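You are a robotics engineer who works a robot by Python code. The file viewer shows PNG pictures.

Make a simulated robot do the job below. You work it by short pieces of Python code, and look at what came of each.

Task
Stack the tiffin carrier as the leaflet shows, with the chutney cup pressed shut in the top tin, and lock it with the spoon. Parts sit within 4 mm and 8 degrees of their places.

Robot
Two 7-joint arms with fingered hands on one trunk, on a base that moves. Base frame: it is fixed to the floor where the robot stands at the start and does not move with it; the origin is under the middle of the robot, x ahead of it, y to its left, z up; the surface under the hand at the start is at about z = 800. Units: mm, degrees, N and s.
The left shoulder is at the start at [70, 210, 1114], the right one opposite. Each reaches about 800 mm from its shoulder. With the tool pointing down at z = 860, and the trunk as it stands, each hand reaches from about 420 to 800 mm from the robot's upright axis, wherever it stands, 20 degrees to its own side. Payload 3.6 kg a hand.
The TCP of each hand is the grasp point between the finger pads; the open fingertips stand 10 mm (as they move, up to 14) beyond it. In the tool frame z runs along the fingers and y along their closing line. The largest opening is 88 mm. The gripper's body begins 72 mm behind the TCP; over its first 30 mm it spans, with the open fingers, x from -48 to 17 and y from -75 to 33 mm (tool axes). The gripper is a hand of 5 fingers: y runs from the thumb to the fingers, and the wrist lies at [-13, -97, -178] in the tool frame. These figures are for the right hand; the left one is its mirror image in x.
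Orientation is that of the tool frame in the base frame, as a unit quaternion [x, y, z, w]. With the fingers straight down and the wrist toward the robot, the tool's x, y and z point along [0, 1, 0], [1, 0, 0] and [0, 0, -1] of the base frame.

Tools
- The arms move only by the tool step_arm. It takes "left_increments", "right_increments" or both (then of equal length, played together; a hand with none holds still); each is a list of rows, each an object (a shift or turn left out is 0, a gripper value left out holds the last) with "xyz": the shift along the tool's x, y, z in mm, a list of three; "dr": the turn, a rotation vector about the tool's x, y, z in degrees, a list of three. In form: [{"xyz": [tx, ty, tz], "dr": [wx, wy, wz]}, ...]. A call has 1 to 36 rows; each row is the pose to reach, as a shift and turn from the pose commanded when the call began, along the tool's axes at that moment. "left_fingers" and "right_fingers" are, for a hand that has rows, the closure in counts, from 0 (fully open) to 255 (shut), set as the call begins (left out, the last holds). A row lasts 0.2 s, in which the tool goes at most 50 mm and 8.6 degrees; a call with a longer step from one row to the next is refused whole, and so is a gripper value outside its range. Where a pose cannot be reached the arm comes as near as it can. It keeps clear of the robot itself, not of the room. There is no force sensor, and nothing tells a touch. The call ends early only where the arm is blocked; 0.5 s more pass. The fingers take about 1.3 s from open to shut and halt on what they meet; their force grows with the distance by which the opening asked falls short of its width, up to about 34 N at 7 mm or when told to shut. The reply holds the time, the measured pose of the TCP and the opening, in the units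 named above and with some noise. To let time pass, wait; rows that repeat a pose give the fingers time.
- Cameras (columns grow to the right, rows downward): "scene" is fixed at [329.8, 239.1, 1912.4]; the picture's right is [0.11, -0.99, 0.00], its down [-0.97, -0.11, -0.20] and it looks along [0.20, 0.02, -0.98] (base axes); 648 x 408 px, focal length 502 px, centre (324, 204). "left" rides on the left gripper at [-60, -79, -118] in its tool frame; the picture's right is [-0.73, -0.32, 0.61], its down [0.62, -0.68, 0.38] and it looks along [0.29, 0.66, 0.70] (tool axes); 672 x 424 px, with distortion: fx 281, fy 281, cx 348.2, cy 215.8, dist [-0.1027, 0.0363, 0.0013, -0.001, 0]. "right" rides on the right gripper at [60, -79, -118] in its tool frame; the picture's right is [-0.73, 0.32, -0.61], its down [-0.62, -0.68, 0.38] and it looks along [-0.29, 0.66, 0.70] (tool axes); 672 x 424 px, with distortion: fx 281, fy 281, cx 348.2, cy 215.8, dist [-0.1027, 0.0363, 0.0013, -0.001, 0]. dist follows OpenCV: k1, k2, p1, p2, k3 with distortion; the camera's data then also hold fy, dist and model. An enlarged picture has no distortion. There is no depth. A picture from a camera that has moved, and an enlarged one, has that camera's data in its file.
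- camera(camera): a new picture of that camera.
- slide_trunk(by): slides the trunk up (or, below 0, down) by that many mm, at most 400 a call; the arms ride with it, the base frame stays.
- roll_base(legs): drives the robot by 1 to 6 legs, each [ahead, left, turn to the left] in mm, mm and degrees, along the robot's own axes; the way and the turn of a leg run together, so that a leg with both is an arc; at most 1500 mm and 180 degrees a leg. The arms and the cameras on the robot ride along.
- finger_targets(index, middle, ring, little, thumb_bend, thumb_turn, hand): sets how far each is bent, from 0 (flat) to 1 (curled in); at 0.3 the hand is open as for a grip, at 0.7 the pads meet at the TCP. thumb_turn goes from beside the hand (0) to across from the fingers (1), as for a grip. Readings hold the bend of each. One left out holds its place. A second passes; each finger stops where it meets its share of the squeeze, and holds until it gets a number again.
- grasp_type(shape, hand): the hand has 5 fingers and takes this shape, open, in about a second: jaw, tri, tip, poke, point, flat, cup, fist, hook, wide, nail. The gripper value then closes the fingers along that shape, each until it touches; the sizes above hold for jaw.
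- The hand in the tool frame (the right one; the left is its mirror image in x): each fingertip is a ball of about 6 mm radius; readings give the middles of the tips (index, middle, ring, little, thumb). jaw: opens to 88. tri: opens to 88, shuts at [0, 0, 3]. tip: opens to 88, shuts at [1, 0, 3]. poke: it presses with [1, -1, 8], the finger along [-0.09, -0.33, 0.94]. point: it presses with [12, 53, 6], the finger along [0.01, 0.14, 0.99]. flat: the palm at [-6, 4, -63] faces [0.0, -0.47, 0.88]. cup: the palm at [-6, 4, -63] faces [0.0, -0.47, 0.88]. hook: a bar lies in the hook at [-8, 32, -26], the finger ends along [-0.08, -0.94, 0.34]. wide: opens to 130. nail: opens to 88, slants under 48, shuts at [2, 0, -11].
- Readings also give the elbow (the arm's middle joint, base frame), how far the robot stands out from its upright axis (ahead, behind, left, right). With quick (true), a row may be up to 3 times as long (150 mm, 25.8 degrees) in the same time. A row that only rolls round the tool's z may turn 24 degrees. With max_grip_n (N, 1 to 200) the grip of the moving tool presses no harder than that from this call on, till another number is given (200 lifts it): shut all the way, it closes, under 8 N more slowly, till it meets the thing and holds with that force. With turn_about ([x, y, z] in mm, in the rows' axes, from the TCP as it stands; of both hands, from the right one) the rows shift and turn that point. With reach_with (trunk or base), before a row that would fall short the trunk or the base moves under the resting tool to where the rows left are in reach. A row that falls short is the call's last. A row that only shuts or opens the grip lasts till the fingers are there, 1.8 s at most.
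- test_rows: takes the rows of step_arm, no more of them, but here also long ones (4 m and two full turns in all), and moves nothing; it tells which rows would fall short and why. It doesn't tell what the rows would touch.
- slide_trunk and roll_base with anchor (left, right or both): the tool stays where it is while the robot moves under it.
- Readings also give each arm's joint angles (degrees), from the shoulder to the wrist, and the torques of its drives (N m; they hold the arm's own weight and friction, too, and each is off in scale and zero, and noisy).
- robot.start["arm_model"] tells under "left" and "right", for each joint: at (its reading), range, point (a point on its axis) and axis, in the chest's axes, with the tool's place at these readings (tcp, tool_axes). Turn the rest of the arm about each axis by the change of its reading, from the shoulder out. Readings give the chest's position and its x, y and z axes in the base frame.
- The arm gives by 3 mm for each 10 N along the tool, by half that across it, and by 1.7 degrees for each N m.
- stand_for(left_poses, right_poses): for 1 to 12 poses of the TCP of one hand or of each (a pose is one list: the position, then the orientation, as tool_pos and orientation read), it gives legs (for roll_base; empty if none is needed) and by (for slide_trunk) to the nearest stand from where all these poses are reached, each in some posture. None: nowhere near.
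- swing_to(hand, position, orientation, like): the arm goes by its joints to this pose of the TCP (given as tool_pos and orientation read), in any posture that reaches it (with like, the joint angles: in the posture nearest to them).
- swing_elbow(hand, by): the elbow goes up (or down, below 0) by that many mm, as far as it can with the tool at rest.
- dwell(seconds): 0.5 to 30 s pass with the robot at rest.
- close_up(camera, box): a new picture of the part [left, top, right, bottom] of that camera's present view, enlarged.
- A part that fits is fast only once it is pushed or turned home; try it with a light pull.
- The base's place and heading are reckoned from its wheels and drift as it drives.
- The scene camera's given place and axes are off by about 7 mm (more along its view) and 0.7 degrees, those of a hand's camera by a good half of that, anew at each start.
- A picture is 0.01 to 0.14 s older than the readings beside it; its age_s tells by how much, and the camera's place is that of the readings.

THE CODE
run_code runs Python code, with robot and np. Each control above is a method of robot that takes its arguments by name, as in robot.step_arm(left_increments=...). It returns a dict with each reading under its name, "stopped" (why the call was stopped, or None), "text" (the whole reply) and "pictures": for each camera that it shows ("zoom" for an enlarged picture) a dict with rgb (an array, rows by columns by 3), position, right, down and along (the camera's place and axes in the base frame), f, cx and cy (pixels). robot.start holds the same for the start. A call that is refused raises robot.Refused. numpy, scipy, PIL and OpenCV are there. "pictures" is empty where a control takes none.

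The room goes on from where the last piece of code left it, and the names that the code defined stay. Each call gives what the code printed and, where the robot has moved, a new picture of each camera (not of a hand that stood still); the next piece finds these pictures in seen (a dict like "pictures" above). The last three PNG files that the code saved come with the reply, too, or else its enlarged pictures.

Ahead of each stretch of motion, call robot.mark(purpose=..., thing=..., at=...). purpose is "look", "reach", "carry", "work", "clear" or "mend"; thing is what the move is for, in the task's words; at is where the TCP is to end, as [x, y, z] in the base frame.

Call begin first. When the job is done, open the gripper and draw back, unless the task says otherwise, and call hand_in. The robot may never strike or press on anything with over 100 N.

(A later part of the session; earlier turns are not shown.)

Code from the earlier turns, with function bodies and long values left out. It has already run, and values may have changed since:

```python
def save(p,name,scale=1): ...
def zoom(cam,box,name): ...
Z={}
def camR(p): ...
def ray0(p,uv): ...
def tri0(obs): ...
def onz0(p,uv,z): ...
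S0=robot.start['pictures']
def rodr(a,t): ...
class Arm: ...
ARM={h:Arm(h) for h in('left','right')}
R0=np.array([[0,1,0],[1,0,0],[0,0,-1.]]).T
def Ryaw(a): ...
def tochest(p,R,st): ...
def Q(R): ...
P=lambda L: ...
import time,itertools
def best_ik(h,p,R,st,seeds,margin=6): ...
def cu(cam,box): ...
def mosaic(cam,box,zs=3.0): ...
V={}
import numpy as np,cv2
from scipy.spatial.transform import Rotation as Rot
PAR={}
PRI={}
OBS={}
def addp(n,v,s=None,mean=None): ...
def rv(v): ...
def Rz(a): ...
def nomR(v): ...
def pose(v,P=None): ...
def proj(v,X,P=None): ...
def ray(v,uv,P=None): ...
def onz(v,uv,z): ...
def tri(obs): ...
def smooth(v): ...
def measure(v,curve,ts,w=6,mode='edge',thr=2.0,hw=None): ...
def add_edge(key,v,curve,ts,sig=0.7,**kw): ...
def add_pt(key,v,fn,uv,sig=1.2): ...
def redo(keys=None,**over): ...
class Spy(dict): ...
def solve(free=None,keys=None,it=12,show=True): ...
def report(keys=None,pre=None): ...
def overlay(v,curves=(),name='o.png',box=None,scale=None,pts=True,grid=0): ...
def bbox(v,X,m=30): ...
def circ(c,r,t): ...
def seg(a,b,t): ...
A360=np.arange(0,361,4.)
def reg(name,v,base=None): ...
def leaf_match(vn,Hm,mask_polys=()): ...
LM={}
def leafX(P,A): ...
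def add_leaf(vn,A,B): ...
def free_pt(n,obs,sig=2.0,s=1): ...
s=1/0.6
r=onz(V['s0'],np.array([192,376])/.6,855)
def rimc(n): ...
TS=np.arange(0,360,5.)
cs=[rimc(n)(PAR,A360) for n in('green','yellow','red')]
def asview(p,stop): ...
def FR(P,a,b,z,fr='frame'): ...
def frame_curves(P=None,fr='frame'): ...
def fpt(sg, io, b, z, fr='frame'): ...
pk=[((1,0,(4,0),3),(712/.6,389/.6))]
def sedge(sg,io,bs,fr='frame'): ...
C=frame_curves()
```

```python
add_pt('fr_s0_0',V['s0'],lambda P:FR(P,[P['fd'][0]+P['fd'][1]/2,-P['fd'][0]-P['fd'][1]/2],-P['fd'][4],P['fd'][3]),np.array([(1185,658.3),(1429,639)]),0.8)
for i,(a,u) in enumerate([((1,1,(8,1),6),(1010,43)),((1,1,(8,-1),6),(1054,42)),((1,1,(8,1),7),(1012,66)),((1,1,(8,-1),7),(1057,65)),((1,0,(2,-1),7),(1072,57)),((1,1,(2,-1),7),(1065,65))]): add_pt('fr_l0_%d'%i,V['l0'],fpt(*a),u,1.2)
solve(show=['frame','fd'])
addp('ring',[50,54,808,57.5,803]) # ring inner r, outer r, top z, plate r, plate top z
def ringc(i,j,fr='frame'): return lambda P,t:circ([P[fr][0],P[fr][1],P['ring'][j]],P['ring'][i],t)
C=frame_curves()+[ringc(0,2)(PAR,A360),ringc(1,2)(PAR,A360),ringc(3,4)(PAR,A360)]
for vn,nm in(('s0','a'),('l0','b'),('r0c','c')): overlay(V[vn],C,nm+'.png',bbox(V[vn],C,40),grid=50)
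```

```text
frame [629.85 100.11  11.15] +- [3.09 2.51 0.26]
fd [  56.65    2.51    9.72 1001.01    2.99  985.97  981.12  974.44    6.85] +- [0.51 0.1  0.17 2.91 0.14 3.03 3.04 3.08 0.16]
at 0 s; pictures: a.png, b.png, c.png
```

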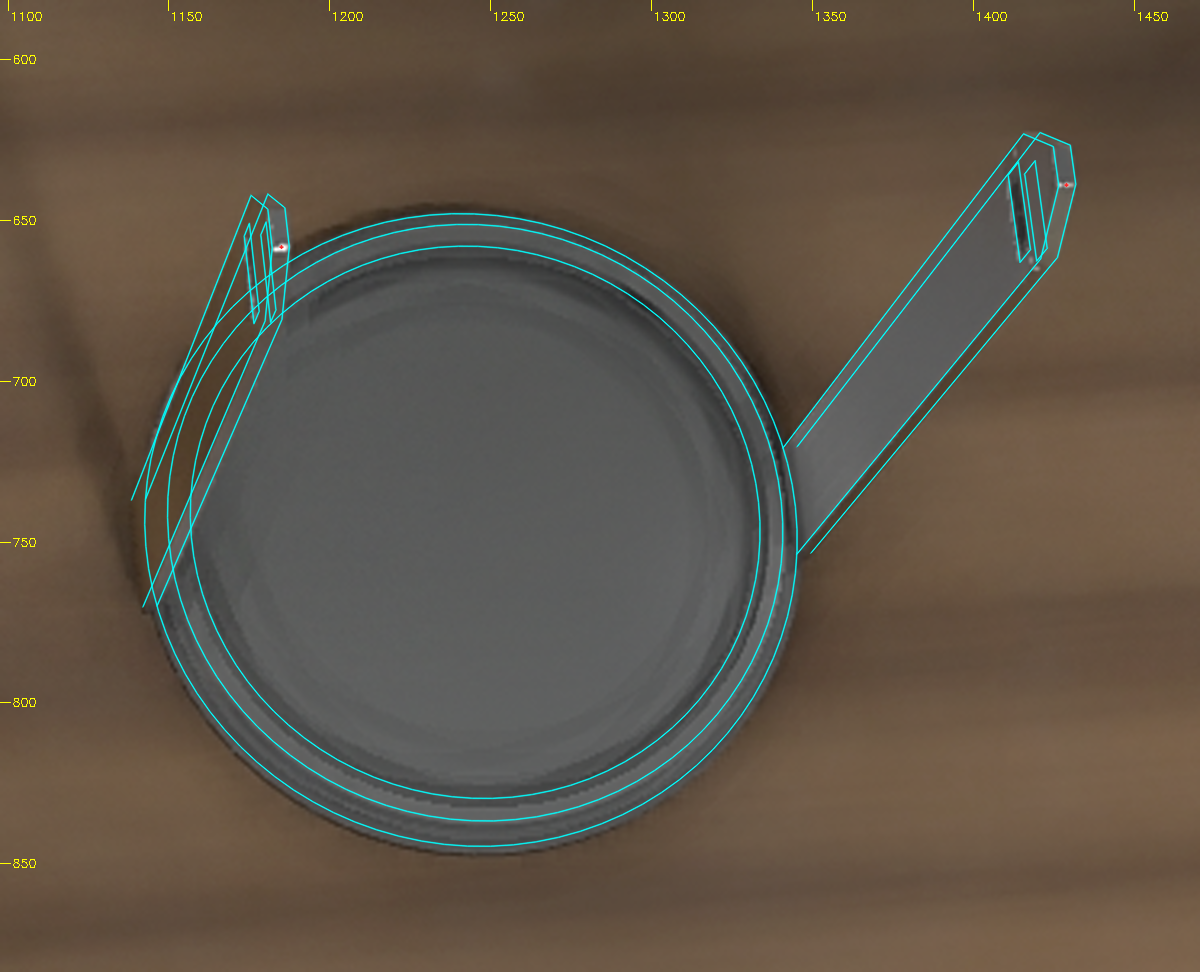

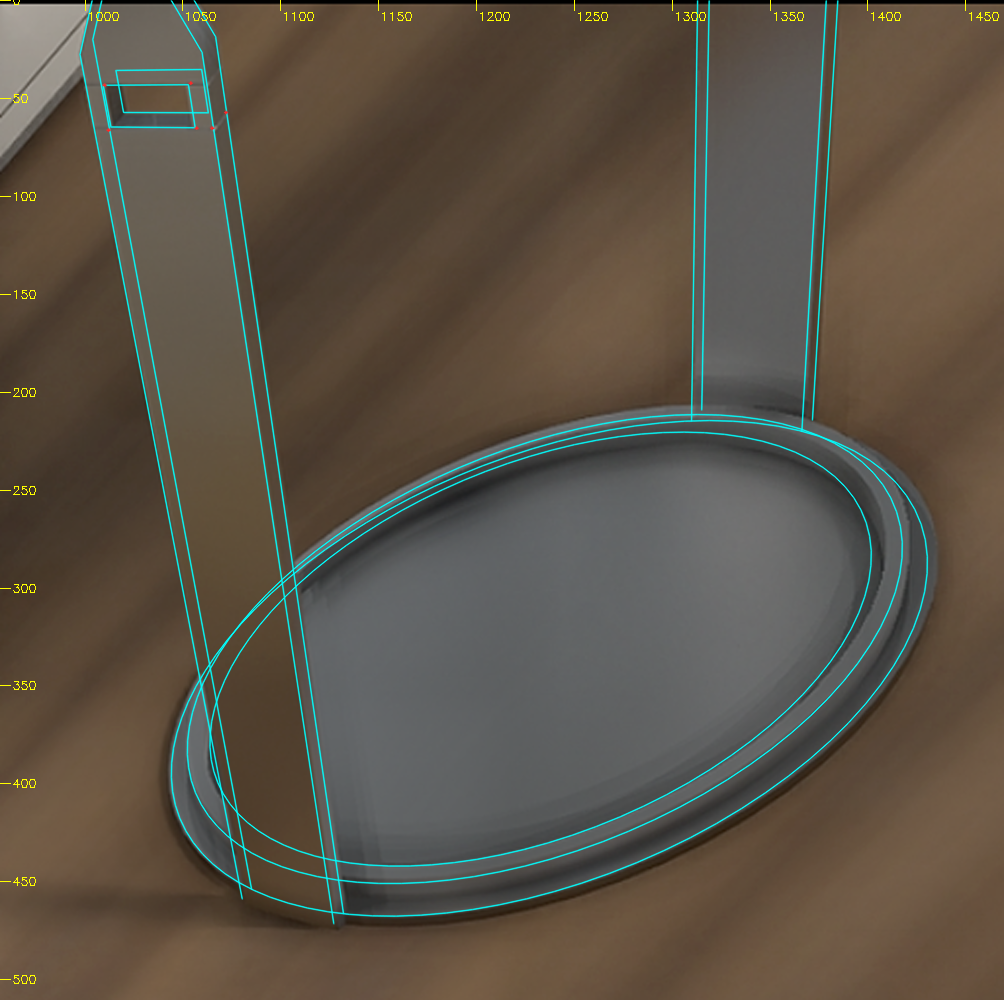

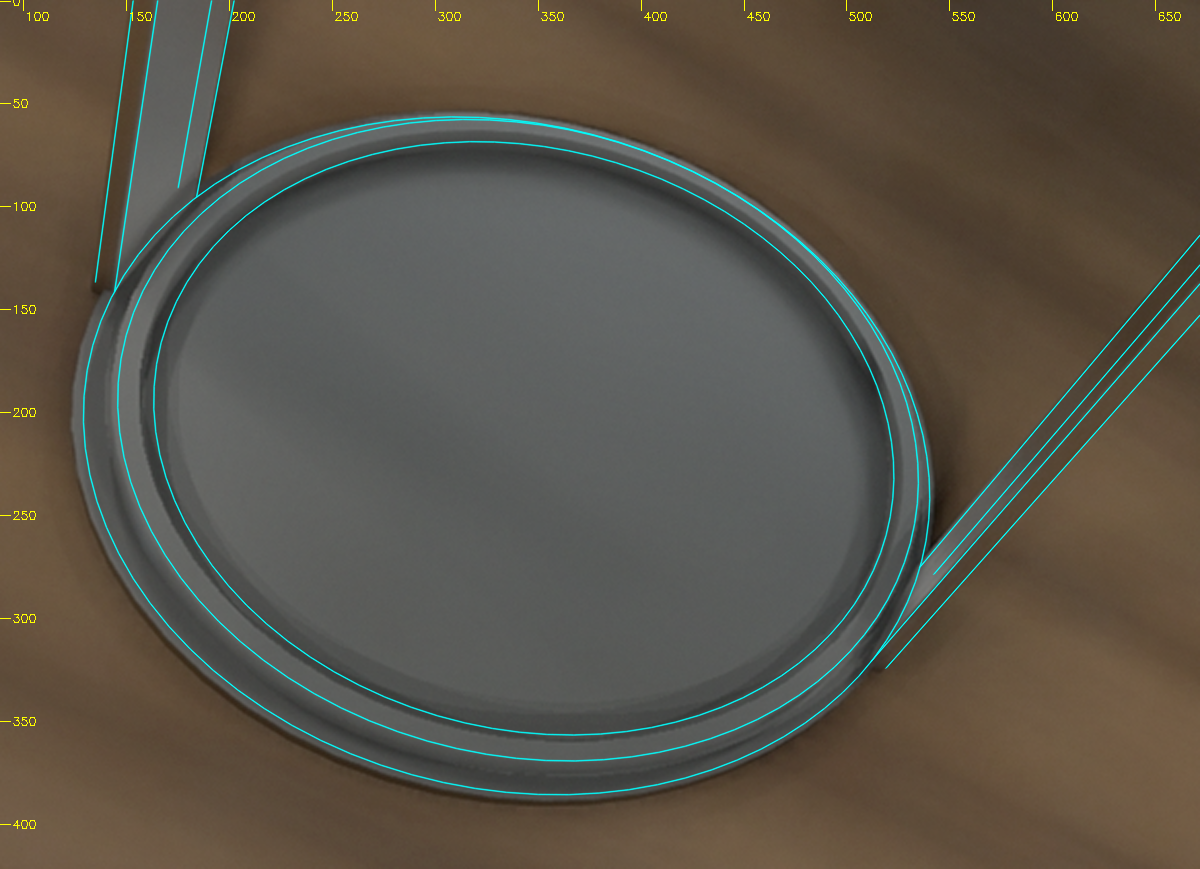

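```python
PAR['ring'][:]=[51.2,54.5,808,58.7,803]
# normal of a ccw circle seen from above points outward in the picture
def outsign(v,curve):
    u=proj(v,curve(PAR,np.array([0,1e-3,180.])));tg=u[1]-u[0];n=np.array([-tg[1],tg[0]]);return 1 if n@(u[0]-u[2])>0 else -1
print(outsign(V['s0'],ringc(0,2)))
grey=lambda d:-(d[:,2]-d[:,0]*0.6)   # grey inside, brown outside
TSr=np.r_[np.arange(-60,70,5.),np.arange(125,265,5.)]
for it,w in enumerate((5,3)):
    for vn in('s0','l0','r0c'):
        ts=TSr if vn!='l0' else np.r_[np.arange(-75,20,5.),np.arange(125,265,5.)]
        add_edge('ringi_'+vn,V[vn],ringc(0,2),ts,mode='+',w=w*0.7,thr=1.0)
        add_edge('plate_'+vn,V[vn],ringc(3,4),np.arange(125,250,5.),mode=grey,w=w,thr=1.0)
    solve(show=['frame','fd','ring'])
report(pre='ring');report(pre='plate')
addp('cap',[575.3,283,817,26.5]);addp('cup',[*tri([(V['s0'],np.array([450,510])/.6),(V['l0'],np.array([457,545])/.6)])[0],21.5])
addp('lid',[*onz(V['s0'],np.array([216,542])/.6,813),54])
def cc(n): return lambda P,t:circ(P[n],P[n][3],t)
V['s0cup']=asview(Z['s_cup'],'s0');V['l0cup']=asview(Z['l_cup'],'l0');V['s0lid']=asview(Z['s_lid'],'s0');V['l0lid']=asview(Z['l_lid'],'l0')
C=[cc(n)(PAR,A360) for n in('cap','cup','lid')]
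print(PAR['cup'],PAR['lid'])
overlay(V['s0cup'],C,'a.png');overlay(V['l0cup'],C,'b.png');overlay(V['s0lid'],C,'c.png')
```

```text
1
frame [630.8  100.02  11.12] +- [3.05 2.47 0.24]
fd [  56.65    2.53    9.65 1001.34    3.    986.33  981.42  974.7     6.87] +- [0.51 0.1  0.17 2.89 0.14 3.   3.01 3.06 0.16]
ring [ 51.35  54.   809.84  58.38 803.95] +- [   0.46 1000.      4.26    0.53    4.31]
frame [630.88 100.03  11.12] +- [3.05 2.47 0.24]
fd [  56.65    2.54    9.65 1001.37    3.    986.37  981.45  974.73    6.87] +- [0.51 0.1  0.17 2.89 0.14 3.   3.01 3.06 0.16]
ring [ 51.35  54.   809.9   58.36 803.95] +- [   0.46 1000.      4.26    0.52    4.31]
ringi_s0 n50 0.12; ringi_l0 n44 0.13; ringi_r0c n54 0.11
plate_s0 n25 0.02; plate_l0 n25 0.03; plate_r0c n25 0.03
[533.61 366.26 835.36  21.5 ] [484.12 580.59 813.    54.  ]
at 0 s; pictures: a.png, b.png, c.png
```

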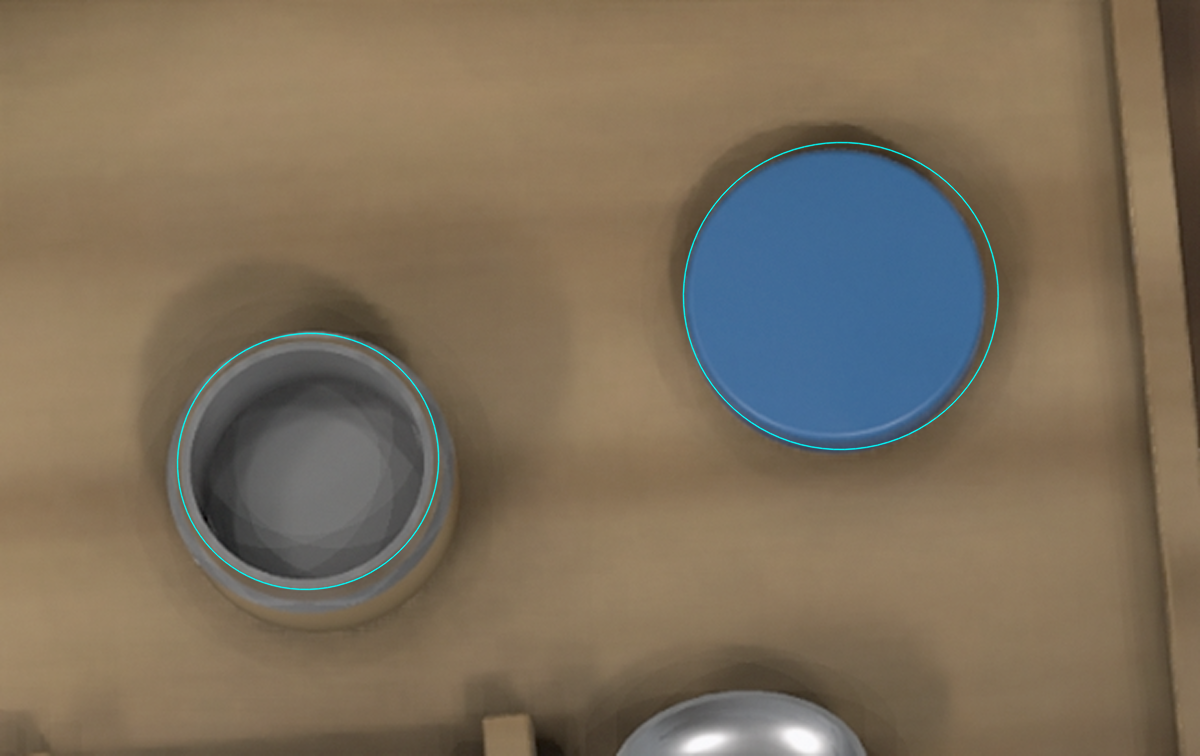

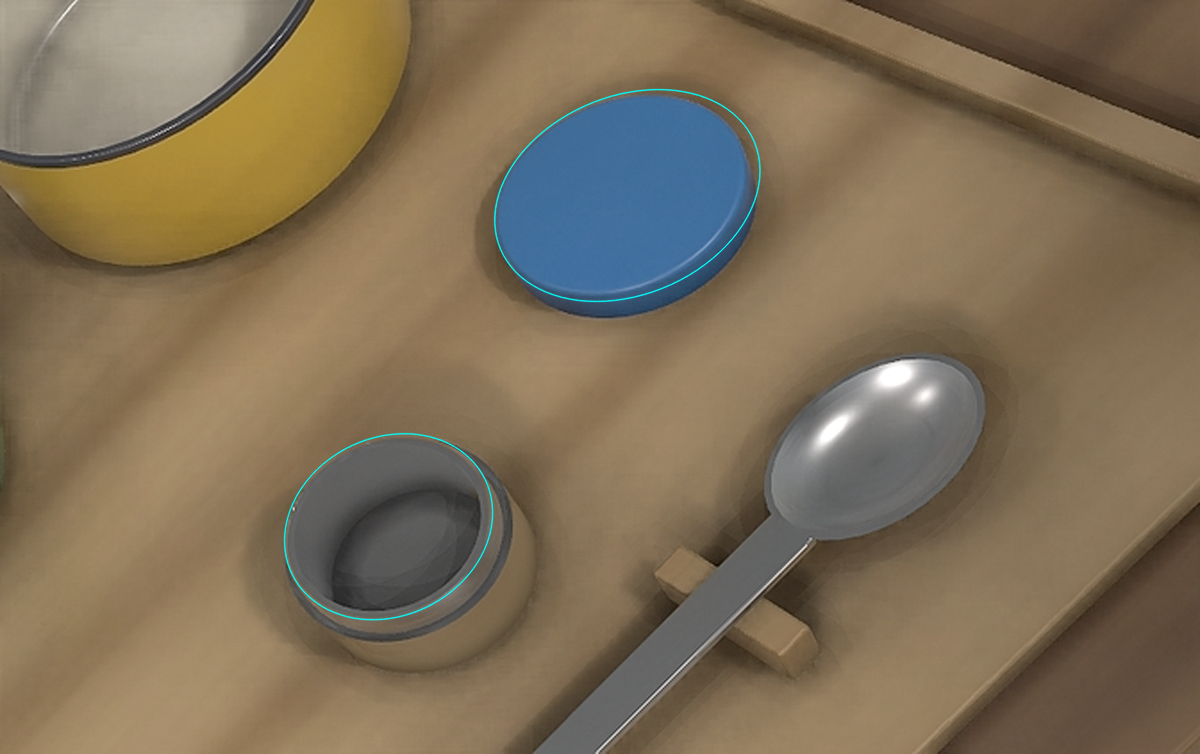

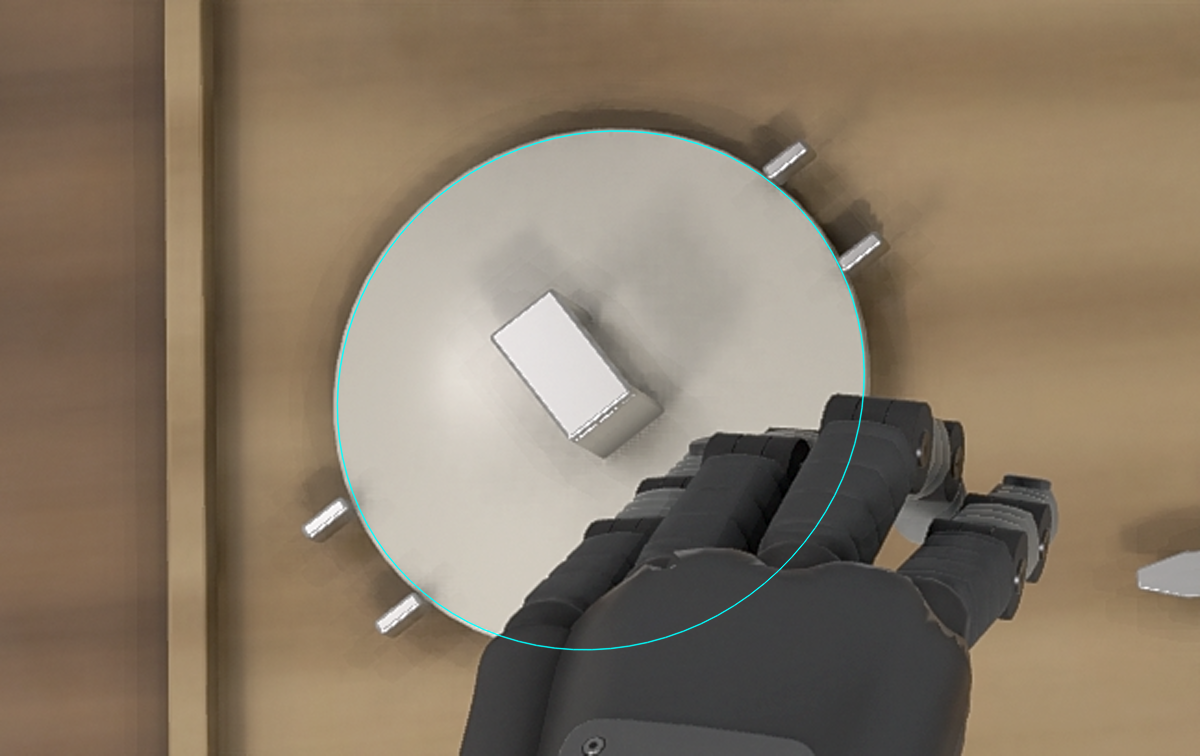

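```python
def arc_to(v,c,half,far=False,step=5.):
    t,_=pose(v);a=np.degrees(np.arctan2(t[1]-c[1],t[0]-c[0]))+(180 if far else 0);return np.arange(a-half,a+half+.1,step)
blue=lambda d:-(d[:,2]-d[:,0])
addp('capb',[805.5,25.3]);PAR['cap'][3]=25.2;PAR['cap'][1]+=0.7
addp('cups',[829,24,805,24])
capb=lambda P,t:circ([P['cap'][0],P['cap'][1],P['capb'][0]],P['capb'][1],t)
for w in(6,3):
    for vn in('s0cup','l0cup'):
        v=V[vn]
        add_edge('cap_'+vn,v,cc('cap'),arc_to(v,PAR['cap'],85,True),mode=blue,w=w)
        add_edge('capb_'+vn,v,capb,arc_to(v,PAR['cap'],75),mode=blue,w=w)
        add_edge('cup_'+vn,v,cc('cup'),TS if vn=='s0cup' else arc_to(v,PAR['cup'],90),mode=grey,w=min(w,3),thr=1)
        add_edge('cups_'+vn,v,lambda P,t:circ([P['cup'][0],P['cup'][1],P['cups'][0]],P['cups'][1],t),arc_to(v,PAR['cup'],85),mode=grey,w=min(w,4),thr=1)
    add_edge('lid_s0',V['s0lid'],cc('lid'),np.arange(-80,135,5.),mode='-',w=w)
    add_edge('lid_l0',V['l0lid'],cc('lid'),np.arange(-150,10,5.),mode='-',w=w)
    solve(show=False)
for n,k,pk,a0 in(('green','s_green',[(388,55),(437,90),(248,332),(199,296)],-32),('yellow','s_yel',[(484,206),(468,264),(166,187),(183,130)],-98),('red','s_red',[(294,57),(356,63),(309,357),(248,354)],-3)):
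    V['s0'+n]=asview(Z[k],'s0');addp('a_'+n,[a0])
    if 'lug' not in PAR: addp('lug',[64,12.7,8])
def lugs(c,a,L,s_,z):
    R=Rz(a)[:2,:2];return np.c_[np.array([[L,s_],[L,-s_],[-L,-s_],[-L,s_]])@R.T+c[:2],[z]*4]
def lugf(n,idx=slice(None)): return lambda P:lugs(P[n],P['a_'+n][0],P['lug'][0],P['lug'][1],P[n][2]-P['lug'][2])[idx]
for n,pk in(('green',[(388,55),(437,90),(248,332),(199,296)]),('yellow',[(484,206),(468,264),(166,187),(183,130)]),('red',[(294,57),(356,63),(309,357),(248,354)])):
    add_pt('lug_'+n,V['s0'+n],lugf(n),pk,1.2)
V['r0yel']=asview(Z['r_yel'],'r0');V['l0yel']=asview(Z['l_yel'],'l0')
add_pt('lug_y_r0',V['r0yel'],lugf('yellow',[1,0]),[(418,258),(531,241)],2)
add_pt('lug_y_l0',V['l0yel'],lugf('yellow',[0,1,2]),[(443,58),(478,99),(163,322)],2)
addp('a_lid',[-46]);addp('lidlug',[64,12.7,0])
add_pt('lug_lid',V['s0lid'],lambda P:lugs(P['lid'],P['a_lid'][0],P['lidlug'][0],P['lidlug'][1],P['lid'][2]-P['lidlug'][2]),[(433,80),(474,129),(206,337),(166,288)],1.2)
# lower outer edge of the tins
addp('tinb',[808,54])
sat=lambda d:np.linalg.norm(d,axis=1)/1.7
for n,vns in(('green',('s0','l0')),('yellow',('s0','l0','r0')),('red',('s0',))):
    for vn in vns: add_edge('tinb_%s_%s'%(n,vn),V[vn],(lambda n:lambda P,t:circ([P[n][0],P[n][1],P['tinb'][0]],P['tinb'][1],t))(n),arc_to(V[vn],PAR[n],65),w=6)
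solve(show=False);redo([k for k in OBS if k.startswith(('tinb','rim'))],w=3.5)
solve();report()
```

```text
dscene [-2.68 -0.68  3.08  0.8  -0.01  0.07] +- [2.16 2.41 6.43 0.07 0.06 0.22]
dleft [-1.24 -1.49 -2.42 -0.2  -0.17 -0.07] +- [2.24 2.43 2.13 0.16 0.12 0.17]
dright [-1.69  1.04  1.91 -0.25 -0.13  0.19] +- [2.23 2.25 2.46 0.16 0.12 0.17]
n_l0 [-0.   -0.01  0.05  0.01  0.    0.01] +- [0.4  0.4  0.4  0.08 0.08 0.08]
n_r0 [-0.    0.   -0.05  0.01  0.01 -0.01] +- [0.4  0.4  0.4  0.08 0.08 0.08]
leaf [914.67  11.18 -29.96] +- [6.67 0.23 0.08]
tFR [467.53 202.89 815.34] +- [2.69 2.57 6.  ]
tBR [777.09 264.38 814.54] +- [5.02 2.85 5.63]
tFL [380.76 646.83 817.24] +- [ 3.23  6.87 10.13]
sptip [458.12 463.73 817.62] +- [3.39 3.58 8.65]
green [656.46 472.65 871.01] +- [3.34 3.27 3.79]
yellow [684.71 328.64 863.69] +- [3.41 2.57 3.84]
red [628.5  616.82 854.43] +- [3.38 4.26 3.91]
rrim [53.22] +- [0.48]
frame [630.75  99.9   11.07] +- [3.04 2.47 0.24]
fd [  56.63    2.54    9.63 1000.95    2.98  985.95  981.03  974.33    6.87] +- [0.51 0.1  0.17 2.89 0.14 3.   3.01 3.05 0.16]
ring [ 51.38  54.   809.25  58.41 803.36] +- [   0.46 1000.      4.26    0.52    4.3 ]
cap [574.8  284.09 817.95  25.11] +- [2.69 2.26 4.19 0.24]
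cup [532.88 366.44 834.69  20.69] +- [2.52 2.52 4.06 0.19]
lid [483.7  580.6  812.84  54.79] +- [2.66 3.89 4.27 0.49]
capb [807.68  24.95] +- [4.27 0.24]
cups [828.92  23.74 805.    24.  ] +- [   4.11    0.22 1000.   1000.  ]
a_green [-28.92] +- [0.33]
lug [62.79 12.61  8.62] +- [0.58 0.17 0.29]
a_yellow [-98.41] +- [0.28]
a_red [1.48] +- [0.32]
a_lid [-43.86] +- [0.31]
lidlug [62.58 12.51 -4.48] +- [0.61 0.27 0.77]
tinb [807.54  52.64] +- [4.27 0.48]
leaf_l0 n150 0.12; leaf_r0 n184 0.08; tFR_s0 n2 1.34; tFR_l0 n2 0.50; tBR_s0 n2 0.66; tBR_l0 n2 0.49; tFL_s0 n2 3.60; tFL_l0 n2 1.60; sptip_s0 n2 0.96; sptip_l0 n2 0.81; rim_green_s0 n67 0.24; rim_green_l0 n64 0.20; rim_yellow_s0 n67 0.24; rim_yellow_l0 n72 0.22; rim_yellow_r0 n30 0.20; rim_red_s0 n64 0.71; rim_red_l0 n24 0.23; fr_r0a_0 n2 0.23; fr_r0a_1 n2 0.68; fr_r0a_2 n2 0.43; fr_r0a_3 n2 1.42; fr_r0a_4 n2 1.54; fr_r0a_5 n2 1.47; fr_r0a_6 n2 5.39; fr_r0a_7 n2 2.84; fr_r0a_8 n2 2.04; fr_r0a_9 n2 0.58; fr_r0a_10 n2 0.59; fr_r0a_11 n2 1.96; fr_r0a_12 n2 0.60; fr_r0a_13 n2 0.41; fr_r0b_0 n2 0.54; fr_r0b_1 n2 1.00; fr_r0b_2 n2 0.84; fr_r0b_3 n2 0.91; fr_r0b_4 n2 0.80; fr_r0b_5 n2 0.32; fr_r0b_6 n2 0.71; fr_r0b_7 n2 0.73; fr_s0_0 n4 0.20; fr_l0_0 n2 0.22; fr_l0_1 n2 0.74; fr_l0_2 n2 1.72; fr_l0_3 n2 0.30; fr_l0_4 n2 0.28; fr_l0_5 n2 0.45; ringi_s0 n50 0.12; plate_s0 n25 0.17; ringi_l0 n44 0.15; plate_l0 n25 0.05; ringi_r0c n54 0.17; plate_r0c n25 0.05; cap_s0cup n35 0.19; capb_s0cup n30 0.24; cup_s0cup n68 0.12; cups_s0cup n35 0.11; cap_l0cup n35 0.12; capb_l0cup n31 0.20; cup_l0cup n34 0.34; cups_l0cup n35 0.39; lid_s0 n42 0.29; lid_l0 n25 0.53; lug_green n8 0.48; lug_yellow n8 0.94; lug_red n8 0.67; lug_y_r0 n4 1.36; lug_y_l0 n6 0.83; lug_lid n8 0.61; tinb_green_s0 n26 0.62; tinb_green_l0 n13 1.83; tinb_yellow_s0 n27 0.38;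 tinb_yellow_l0 n16 1.68; tinb_yellow_r0 n14 1.26; tinb_red_s0 n26 0.45
at 0 s; pictures: none, as the robot has not moved
```

```python
def ik_sw(h,p,R,psi,q):
    A=ARM[h];q=np.array(q,float);sg=1 if h=='left' else -1
    def swv(Ps):
        S,E,W=Ps[1],Ps[3],Ps[5];n=(W-S)/np.linalg.norm(W-S);dn=np.array([0,0,-1.]);dn=dn-n*(dn@n);dn/=np.linalg.norm(dn);o=np.cross(n,dn)*sg;e=E-S
        return np.arctan2(e@o,e@dn)
    for k in range(30):
        t,Rt,Ps,As=A.fk(q,True);s0=swv(Ps)
        e=np.r_[p-t,200*Rot.from_matrix(R@Rt.T).as_rotvec(),200*((np.radians(psi)-s0+np.pi)%(2*np.pi)-np.pi)]
        if np.linalg.norm(e)<0.5:return q
        js=np.zeros(7)
        for i in range(4):
            P2=Ps.copy();P2[i+1:]+=1e-4*np.cross(As[i],Ps[i+1:]-Ps[i]);js[i]=(swv(P2)-s0)/1e-4
        J=np.r_[np.cross(As,t-Ps).T,200*As.T,200*js[None]]
        dq=np.degrees(np.linalg.solve(J.T@J+20*np.eye(7),J.T@e));m=np.abs(dq).max();q=q+dq*min(1,20/m)
    return None
def margins(h,p,R,st,psis=np.arange(10,151,10)):
    pc,Rc=tochest(p,R,st);q=np.array([50,50,-50,90,70,-20,20.]);out=[]
    for ps in psis:
        r=ik_sw(h,pc,Rc,ps,q)
        if r is None: out.append((-99,None));continue
        q=r;best=None
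        for c in(r,r*[1,1,1,1,1,-1,1]+[0,0,0,0,180,0,180]):
            c=(c+180)%360-180;m=np.min(np.r_[c-ARM[h].rng[:,0],ARM[h].rng[:,1]-c])
            if best is None or m>best[0]:best=(m,c)
        out.append(best)
    return out
Lp={'g':([656,472,850],61),'gup':([640,400,1000],45),'y':([685,329,843],-8),'r':([628,617,834],91.5),'rup':([628,560,960],80),'top':([631,108,1065],11),'low':([631,108,846],11),'lid':([484,580,828],46),'cup':([533,366,820],11),'cap':([575,284,812],11)}
Rp={'obs':([520,-90,1000],0),'sp':([488,300,820],11),'spup':([520,150,1030],11),'sp1':([675,-120,980],11),'sp2':([647,20,980],11)}
def scan(st,L=Lp,R_=Rp):
    print(st)
    for h,D in(('left',L),('right',R_)):
        for k,(p,a) in D.items():
            m=margins(h,p,Ryaw(a) if np.isscalar(a) else a,st);b=int(np.argmax([x[0] for x in m]))
            print('  %5s'%k,''.join('%4d'%x[0] if x[0]>-1 else '   .' for x in m),None if m[b][1] is None else m[b][1].round().astype(int))
for st in[(70,100,0,1114),(70,100,8,1114),(100,100,8,1190)]:scan(st)
```

```text
(70, 100, 0, 1114)
      g    .   .   .   .   .   .   .   .   .   .   4  10   4   .   . [ 106   45 -131   86 -115   70  -69]
    gup    .   .   .   .   .   .   .   .   .   .   0   7   1   .   . [ 130   44 -134  100 -102   74  -83]
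      y    .   .   0   2   7  11  17  22  28  34  29  16   5   .   . [  87   49 -103   90   61  -46   48]
      r    .   .   .   .   .   .   .   .   .   .   0   5   6   .   . [ 104   47 -141   66   80  -70  115]
    rup    .   .   .   .   .   .   .   .   .   .   .   0   .   .   . [ 124   50 -140   83 -102   81  -72]
    top    .   .   .   .   .   .   .   .   .   .   .   5  12  19  12 [ 135    8 -127   90   99  -61   85]
    low    .   .   .   .   .   .   .   .   0   4  10  16  16   9   2 [ 108    7 -130   93   65  -58  110]
    lid    .   .   .   .   .   .   0   4   9   2   .   .   .   .   . [-31  79  17 118  38 -71  79]
    cup    .   .   .   .   .   .   1   5  10  16  16   1   .   .   . [ 103   64 -130  126   35  -60   94]
    cap    .   .   .   .   .   .   .   1   5  10  16  12   3   .   . [  96   46 -122  117   40  -65  101]
    obs    .   .   .   .   .   .   .   .   .   7  11   6   .   .   . [ 135   56 -127  133   72  -65   79]
     sp    .   .   .   .   .   .   .   .   .   3   6   3   0   .   . [  92  -17 -114   87   55  -72  106]
   spup    .   .   .   .   .   .   .   .   .   .   3  11  19  26  19 [ 139    9 -120  112   90  -53   92]
    sp1    .   .   .   .   .   .   4  10  17  25  26  13   2   .   . [ 117   47 -121   95   84  -48   41]
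    sp2    .   .   .   .   .   .   .   1   8  15  23  24  15   6   . [ 120   29 -122  100   79  -50   66]
(70, 100, 8, 1114)
      g    .   .   .   .   .   .   .   .   .   0   6  11  10   0   . [ 101   33 -126   77 -113   69  -73]
    gup    .   .   .   .   .   .   .   .   .   .   0   7  11   1   . [ 128   29 -136   91   85  -66   95]
      y    .   0   2   6   9  14  19  24  30  36  32  21  10   1   . [  87   35 -103   81   65  -45   43]
      r    .   .   .   .   .   .   .   .   .   .   1   5  10   1   . [  98   34 -135   54   83  -71  110]
    rup    .   .   .   .   .   .   .   .   .   .   .   0   5   .   . [ 120   35 -141   74   87  -75  105]
    top    .   .   .   .   .   .   .   .   .   .   0   6  13  20  17 [ 132   -1 -122   81  101  -61   80]
    low    .   .   .   .   .   .   .   .   2   7  13  19  19  12   5 [ 105   -3 -128   84   69  -56  104]
    lid    .   .   .   .   .   .   0   3   8  14   9   .   .   .   . [ 80  79 -99 113  41 -67  87]
    cup    .   .   .   .   .   .   2   6  11  17  22  10   0   .   . [  99   52 -124  120   39  -58   92]
    cap    .   .   .   .   .   .   .   3   7  13  18  17   8   0   . [  95   35 -119  110   43  -62   98]
    obs    .   .   .   .   .   .   .   .   .   4   0   .   .   .   . [ 140   71 -129  139   70  -74   77]
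     sp    .   .   .   .   .   .   .   .   .   0   5  11   7   3   . [ 100  -11 -120   94   59  -69  116]
   spup    .   .   .   .   .   .   .   .   .   .   0   9  18  21  14 [ 143   16 -126  119   89  -54   97]
    sp1    .   .   .   .   .   .   2   9  17  24  14   0   .   .   . [ 115   62 -115  102   77  -56   42]
    sp2    .   .   .   .   .   .   .   0   6  14  21  17   7   .   . [ 117   43 -117  108   72  -59   68]
(100, 100, 8, 1190)
      g    .   .   .   .   .   .   .   .   0   4   9  14   9   0   . [  93   35 -127   81   59  -66  116]
    gup    .   .   .   .   .   .   .   .   .   .   2  10   8   0   . [ 116   37 -128  101   69  -71  106]
      y    5   7  10  13  17  21  25  30  35  40  31  20   9   0   . [  78   37 -104   83   52  -40   52]
      r    .   .   .   .   .   .   .   .   .   1   6  10  13   2   . [  90   36 -134   58   76  -66  118]
    rup    .   .   .   .   .   .   .   .   .   .   .   3   4   .   . [ 115   39 -142   83   79  -71  116]
    top    .   .   .   .   .   .   .   .   .   .   2   9  16  22  15 [ 128   -1 -125   93   90  -57   96]
    low    .   .   .   .   .   .   .   1   5   9  14  20  14   7   0 [  93   -2 -125   85   53  -61  111]
    lid    .   .   0   0   2   4   7  11  14  18  22   3   .   .   . [  78   78 -113  112   30  -58  100]
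    cup    0   0   1   2   4   7   9  12  16  19  23  10   0   .   . [  85   52 -124  118   23  -58  100]
    cap    0   0   0   0   1   2   5   8  11  15  19  14   5   .   . [  85   34 -123  109   30  -62  106]
    obs    .   .   .   .   .   .   .   .   .   .   .   .   .   .   . [ 85  78 -88 147  51 -81  80]
     sp    .   .   .   .   .   .   .   .   .   2   7   6   1   .   . [  85  -13 -122   91   46  -73  119]
   spup    .   .   .   .   .   .   .   .   .   .   0   8  16  16  13 [ 128   16 -121  127   70  -64  113]
    sp1    .   .   .   .   .   0   7  14  21  28  14   0   .   .   . [ 103   67 -112  110   63  -52   51]
    sp2    .   .   .   .   .   .   .   2   9  15  23  15   5   .   . [ 109   45 -120  115   57  -58   80]
at 0 s; pictures: none, as the robot has not moved
```

```python
t0=time.time();res=[]
ps=np.arange(90,141,10)
def bm(h,D,st): return [max(x[0] for x in margins(h,p,Ryaw(a),st,ps)) for p,a in D.values()]
Rp2={k:Rp[k] for k in('sp','spup','sp1','sp2')}
for st in itertools.product([30,70,110],[-40,20,80,140],[0,10,20],[1150,1230]):
    l=bm('left',Lp,st);r=bm('right',Rp2,st);res.append((st,l,r))
print(list(Lp),list(Rp2),time.time()-t0)
print('left only')
for st,l,r in sorted(res,key=lambda x:-min(x[1]))[:10]:print(st,np.round(l).astype(int),np.round(r).astype(int))
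print('both')
for st,l,r in sorted(res,key=lambda x:-min(x[1]+x[2]))[:10]:print(st,np.round(l).astype(int),np.round(r).astype(int))
res2=[]
for st in itertools.product([60,110],[300,380,460],[0,10,20],[1150,1230]):
    l=bm('right',Lp,st);r=bm('right',Rp2,st);res2.append((st,l,r))
print('right only')
for st,l,r in sorted(res2,key=lambda x:-min(x[1]+x[2]))[:8]:print(st,np.round(l).astype(int),np.round(r).astype(int))
```

```text
['g', 'gup', 'y', 'r', 'rup', 'top', 'low', 'lid', 'cup', 'cap'] ['sp', 'spup', 'sp1', 'sp2'] 68.79179382324219
left only
(110, 20, 10, 1230) [23 15 46 22 12 23 20 36 33 27] [ 2 21 24 20]
(70, 140, 10, 1230) [17 13 42 16 10 14 15 21 24 23] [15 15 36 24]
(110, 80, 20, 1150) [16 17 40 14  9 17 15 24 25 22] [12 10 16 15]
(110, 20, 0, 1230) [22 11 48 21  9 16 16 30 29 27] [-10  16  29  24]
(70, 80, 0, 1230) [20 12 46 20  8 20 19 29 29 24] [ 3 23 32 28]
(70, 80, 10, 1150) [16 11 41 14  8 22 22 24 25 23] [ 9 20 26 22]
(30, 140, 0, 1230) [18 12 46 17  8 19 22 22 26 24] [13 21 37 32]
(70, 20, 0, 1150) [17  8 42 15  8 20 20 22 26 25] [-7 18 30 28]
(110, 140, 10, 1230) [14 12 41 14  8 17 14 19 20 18] [12  8 33 22]
(110, 20, 10, 1150) [19 14 42 14  7 19 21 26 25 25] [ 2 21 19 23]
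both
(70, 140, 10, 1230) [17 13 42 16 10 14 15 21 24 23] [15 15 36 24]
(110, 80, 20, 1150) [16 17 40 14  9 17 15 24 25 22] [12 10 16 15]
(70, 80, 10, 1150) [16 11 41 14  8 22 22 24 25 23] [ 9 20 26 22]
(30, 140, 0, 1230) [18 12 46 17  8 19 22 22 26 24] [13 21 37 32]
(110, 140, 10, 1230) [14 12 41 14  8 17 14 19 20 18] [12  8 33 22]
(110, 80, 10, 1230) [19 13 43 17  7 20 19 28 26 23] [ 7 17 29 22]
(30, 140, 10, 1150) [14 15 40 10  5 11 12 18 24 23] [16 18 31 26]
(70, 140, 10, 1150) [12 14 37 10  5 14 15 17 20 18] [14 16 27 23]
(110, 140, 10, 1150) [10 13 34 10  5 16 14 15 16 17] [11  9 21 20]
(30, 140, 0, 1150) [12  9 38 11  5 20 21 18 21 19] [13 26 31 30]
right only
(110, 460, 0, 1230) [45 37 27 14 35 25 50 27 19 31] [17  9 34 41]
(110, 460, 0, 1150) [42 33 22 20 34 18 41 27 16 23] [ 5 10 25 27]
(60, 460, 10, 1150) [43 32 24 31 36  4 44 27 18 26] [ 8 14 21 27]
(110, 380, 10, 1150) [42 32 18 21 35  4 27 24 12 17] [ 2 -2 39 34]
(110, 380, 0, 1150) [35 36 22 -4 22 23 34 18 16 22] [ 9  4 28 26]
(60, 460, 10, 1230) [46 38 29 24 40 25 51 30 23 34] [19 -7 27 41]
(60, 380, 20, 1150) [43 29 17 33 35 30 33 26 11 20] [ 4  3 -2 -8]
(110, 380, 10, 1230) [45 33 19 14 36 20 36 24 11 22] [ 7 -8 39 36]
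at 0 s; pictures: none, as the robot has not moved
```

```python
MOUNT={'right':(np.array([60,-79,-118.]),np.array([[-0.73,0.32,-0.61],[-0.62,-0.68,0.38],[-0.29,0.66,0.70]]).T),'left':(np.array([-60,-79,-118.]),np.array([[-0.73,-0.32,0.61],[0.62,-0.68,0.38],[0.29,0.66,0.70]]).T)}
for h in MOUNT:
    Rt=Rot.from_quat(robot.start[h+'_orientation']).as_matrix();print(h,Rt.T@(S0[h]['position']-robot.start[h+'_tool_pos']),(Rt.T@camR(S0[h])).T.round(4).tolist())
    U,_,W=np.linalg.svd(MOUNT[h][1]);MOUNT[h]=(MOUNT[h][0],U@W)
Kc=np.array([[281,0,348.2],[0,281,215.8],[0,0,1]]);Dc=np.array([-0.1027,0.0363,0.0013,-0.001,0])
def pix(h,p,R,X):
    t=np.array(p)+R@MOUNT[h][0];Rc=R@MOUNT[h][1];c=(np.atleast_2d(X)-t)@Rc
    return cv2.projectPoints(c,np.zeros(3),np.zeros(3),Kc,Dc)[0].reshape(-1,2),t
def Rypr(y,pt=0,rl=0): return Rz(y)@Rot.from_euler('y',-pt,degrees=True).as_matrix()@Rot.from_euler('x',rl,degrees=True).as_matrix()@R0
st=(70,120,10,1204)
tg=np.vstack([circ([631,100,z],60,np.arange(0,360,45.)) for z in(803,1060)])
out=[]
for x,y,z,yw,pt,rl in itertools.product([600,640,680],[-170,-130,-90],[980,1020,1060],[20,35,50,65],[15,30,45],[-20,0,20]):
    R=Rypr(yw,pt,rl);u,t=pix('right',[x,y,z],R,tg)
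    if u[:,0].min()<15 or u[:,1].min()<15 or u[:,1].max()>400 or u[:,0].max()>335: continue
    az=np.degrees(np.arctan2(t[1]-100,t[0]-631));out.append(((x,y,z,yw,pt,rl),az,t))
print(len(out));o2=[]
for a,az,t in sorted(out,key=lambda o:-o[1])[:120]:
    m=max(x[0] for x in margins('right',a[:3],Rypr(*a[3:]),st,np.arange(30,131,20)));o2.append((a,az,t,m))
for a,az,t,m in [o for o in o2 if o[3]>12][:25]:print(a,round(az),t.round(),round(m))
```

```text
right [  58.83  -79.87 -117.67] [[-0.7272, 0.3231, -0.6056], [-0.6228, -0.6816, 0.3842], [-0.2887, 0.6565, 0.6969]]
left [ -59.7  -78.5 -116.4] [[-0.7263, -0.322, 0.6073], [0.6231, -0.6815, 0.3838], [0.2903, 0.6572, 0.6956]]
189
(680, -90, 1060, 65, 15, 20) -92 [ 619. -183. 1166.] 12
(680, -90, 1020, 65, 30, 20) -94 [ 609. -205. 1094.] 13
(680, -90, 1060, 65, 30, 20) -94 [ 609. -205. 1134.] 13
(680, -170, 1060, 50, 15, 20) -96 [ 597. -244. 1166.] 18
(680, -130, 1020, 50, 15, 20) -96 [ 597. -204. 1126.] 23
(680, -130, 1060, 50, 15, 20) -96 [ 597. -204. 1166.] 19
(680, -90, 1020, 50, 15, 20) -97 [ 597. -164. 1126.] 27
(680, -90, 1060, 50, 15, 20) -97 [ 597. -164. 1166.] 25
(680, -170, 1020, 50, 30, 20) -98 [ 582. -262. 1094.] 21
(680, -170, 1060, 50, 30, 20) -98 [ 582. -262. 1134.] 20
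(680, -130, 1020, 50, 30, 20) -99 [ 582. -222. 1094.] 27
(680, -130, 1060, 50, 30, 20) -99 [ 582. -222. 1134.] 25
(680, -170, 980, 50, 45, 20) -99 [ 572. -274. 1017.] 14
(680, -170, 1020, 50, 45, 20) -99 [ 572. -274. 1057.] 16
(680, -170, 1060, 50, 45, 20) -99 [ 572. -274. 1097.] 17
(680, -170, 1060, 35, 15, 20) -99 [ 580. -220. 1166.] 30
(680, -170, 1060, 65, 30, 0) -99 [ 572. -260. 1123.] 23
(680, -170, 980, 65, 45, 0) -100 [ 567. -271. 1008.] 18
(680, -170, 1020, 65, 45, 0) -100 [ 567. -271. 1048.] 20
(680, -90, 1020, 50, 30, 20) -100 [ 582. -182. 1094.] 33
(680, -90, 1060, 50, 30, 20) -100 [ 582. -182. 1134.] 32
(680, -130, 980, 50, 45, 20) -100 [ 572. -234. 1017.] 22
(680, -130, 1020, 50, 45, 20) -100 [ 572. -234. 1057.] 24
(680, -130, 1060, 50, 45, 20) -100 [ 572. -234. 1097.] 25
(640, -130, 1060, 65, 30, 20) -100 [ 569. -245. 1134.] 12
at 0 s; pictures: none, as the robot has not moved
```

```python
LOG=[]
def brief(r,hands=('left','right')):
    LOG.append({k:v for k,v in r.items() if k!='pictures'})
    print('t',r.get('time'),'stopped',r.get('stopped'))
    for h in hands:
        R=Rot.from_quat(r[h+'_orientation']).as_matrix();e=Rot.from_matrix(R@R0.T).as_euler('ZYX',degrees=True)
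        print(h,r[h+'_tool_pos'],'ypr',e.round(2),'gap',r[h+'_finger_gap'],'q',r[h+'_joint angles'],'\n   tq',r[h+'_joint torques'],'tips',r[h+'_fingertips'],'bend',r[h+'_bend'])
    print('robot',r['robot x, y, heading'],'chest',r['chest position'])
robot.mark(purpose='reach',thing='green tin',at=[369,611,1202])
r=robot.slide_trunk(by=90);brief(r)
print(r['text'][:300])
for c in('left','right'):
    print(c,robot.camera(camera=c)['pictures'][c]['position'])
r=robot.roll_base(legs=[[80,115,10]]);brief(r)
print(r['text'][:300])
```

```text
t 1.8 stopped None
left [379.6, 432.2, 1201.1] ypr [-0.    0.08 -0.08] gap 87.8 q [40.3, 121.6, -23.8, 117.5, 112.5, -60.0, 13.7] 
   tq [2.38, 8.49, 4.36, -2.68, 0.0, 0.45, 0.04] tips [[-4.6, 48.8, 1.5], [9.0, 49.8, 2.9], [22.0, 50.5, 0.1], [35.8, 48.3, -16.1], [-0.4, -49.5, 1.0]] bend [0.3, 0.3, 0.3, 0.3, 0.3, 0.97]
right [535.5, -13.9, 1122.6] ypr [-0.    0.24 -0.08] gap 87.6 q [110.6, 23.4, -96.5, 102.2, 72.3, -80.8, 81.0] 
   tq [11.49, 1.0, 5.33, -2.01, -0.59, -0.1, 0.22] tips [[4.5, 49.4, 1.6], [-8.6, 50.6, 2.8], [-22.8, 50.3, 0.2], [-36.5, 48.3, -15.9], [0.7, -49.8, 0.9]] bend [0.3, 0.3, 0.3, 0.3, 0.3, 0.97]
robot [2.0, 0.7, -0.1] chest [2.8, 1.6, 1202.1]
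time: 1.8
left_tool_pos: [379.6, 432.2, 1201.1]
left_orientation: [0.707, 0.707, -0.001, 0.0]
left_finger_gap: 87.8
left_shape: jaw
left_bend: [0.3, 0.3, 0.3, 0.3, 0.3, 0.97]
left_fingertips: [[-4.6, 48.8, 1.5], [9.0, 49.8, 2.9], [22.0, 50.5, 0.1], [35.8, 48.3, -16.1], [-0.4, -49.5, 1.0]]
left_joint
left [ 299.8  372.5 1318.2]
right [ 456.    46.4 1239.5]
t 3.9 stopped None
left [370.7, 610.5, 1201.6] ypr [9.66 0.07 0.09] gap 87.8 q [40.2, 121.6, -23.7, 117.4, 112.4, -60.0, 13.7] 
   tq [1.24, 7.53, 3.9, -3.05, -0.12, 0.54, 0.02] tips [[-4.6, 48.8, 1.5], [9.0, 49.8, 2.9], [22.0, 50.5, 0.1], [35.8, 48.3, -16.1], [-0.4, -49.5, 1.0]] bend [0.3, 0.3, 0.3, 0.3, 0.3, 0.97]
right [597.9, 197.2, 1124.4] ypr [ 9.82  0.18 -0.15] gap 87.6 q [110.7, 23.5, -96.4, 102.3, 72.4, -80.9, 81.0] 
   tq [10.44, 0.46, 5.07, -2.71, -0.61, 0.1, 0.18] tips [[4.5, 49.4, 1.6], [-8.6, 50.6, 2.8], [-22.8, 50.3, 0.2], [-36.5, 48.3, -15.9], [0.7, -49.8, 0.9]] bend [0.3, 0.3, 0.3, 0.3, 0.3, 0.97]
robot [68.0, 121.8, 9.6] chest [71.0, 122.8, 1203.0]
time: 3.9
left_tool_pos: [370.7, 610.5, 1201.6]
left_orientation: [0.645, 0.764, 0.0, -0.001]
left_finger_gap: 87.8
left_shape: jaw
left_bend: [0.3, 0.3, 0.3, 0.3, 0.3, 0.97]
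left_fingertips: [[-4.6, 48.8, 1.5], [9.0, 49.8, 2.9], [22.0, 50.5, 0.1], [35.8, 48.3, -16.1], [-0.4, -49.5, 1.0]]
left_joint
at 4 s; pictures: scene, right, left
```

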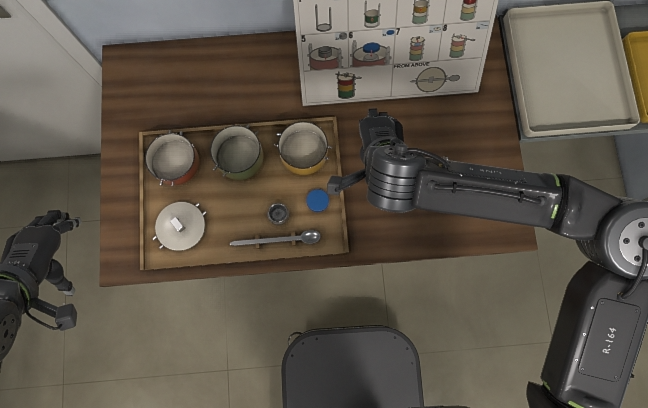

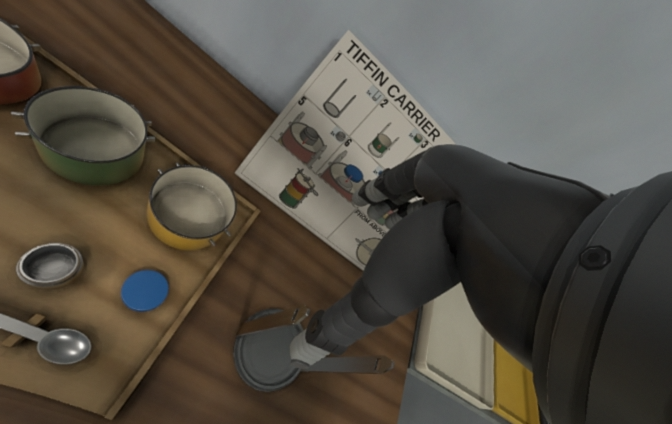

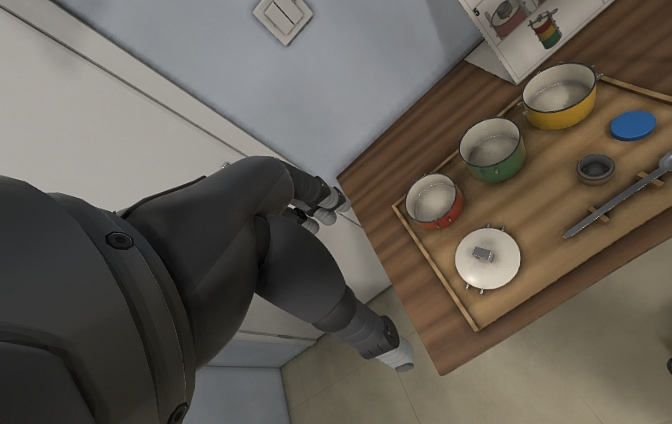

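```python
for n in('n_l0','n_r0'): PRI[n]=(np.zeros(6),np.array([.7,.7,.7,.1,.1,.1]))
def reg(name,v,base=None):
    V[name]=v
    if v['cam']!='scene':
        v['noise']='n_'+name;addp('n_'+name,np.zeros(6),[.7,.7,.7,.1,.1,.1])
    v['base']=base;return v
addp('b0',[0,0,0],[6,6,.5])
for k,v in V.items(): v['base']='b0'
reg('l1',mosaic('left',[380,0,672,340],4));reg('r1',mosaic('right',[0,20,460,424],4))
V['s1']=asview(mosaic('scene',[140,190,300,270],4),'s0')
def all_curves():
    C=[rimc(n)(PAR,A360) for n in('green','yellow','red')]+[cc(n)(PAR,A360) for n in('cap','cup','lid')]+frame_curves()+[ringc(0,2)(PAR,A360)]
    return C
overlay(V['l1'],all_curves(),'a.png',grid=100);overlay(V['r1'],all_curves(),'b.png',grid=100)
```

```text
at 4 s; pictures: a.png, b.png
```

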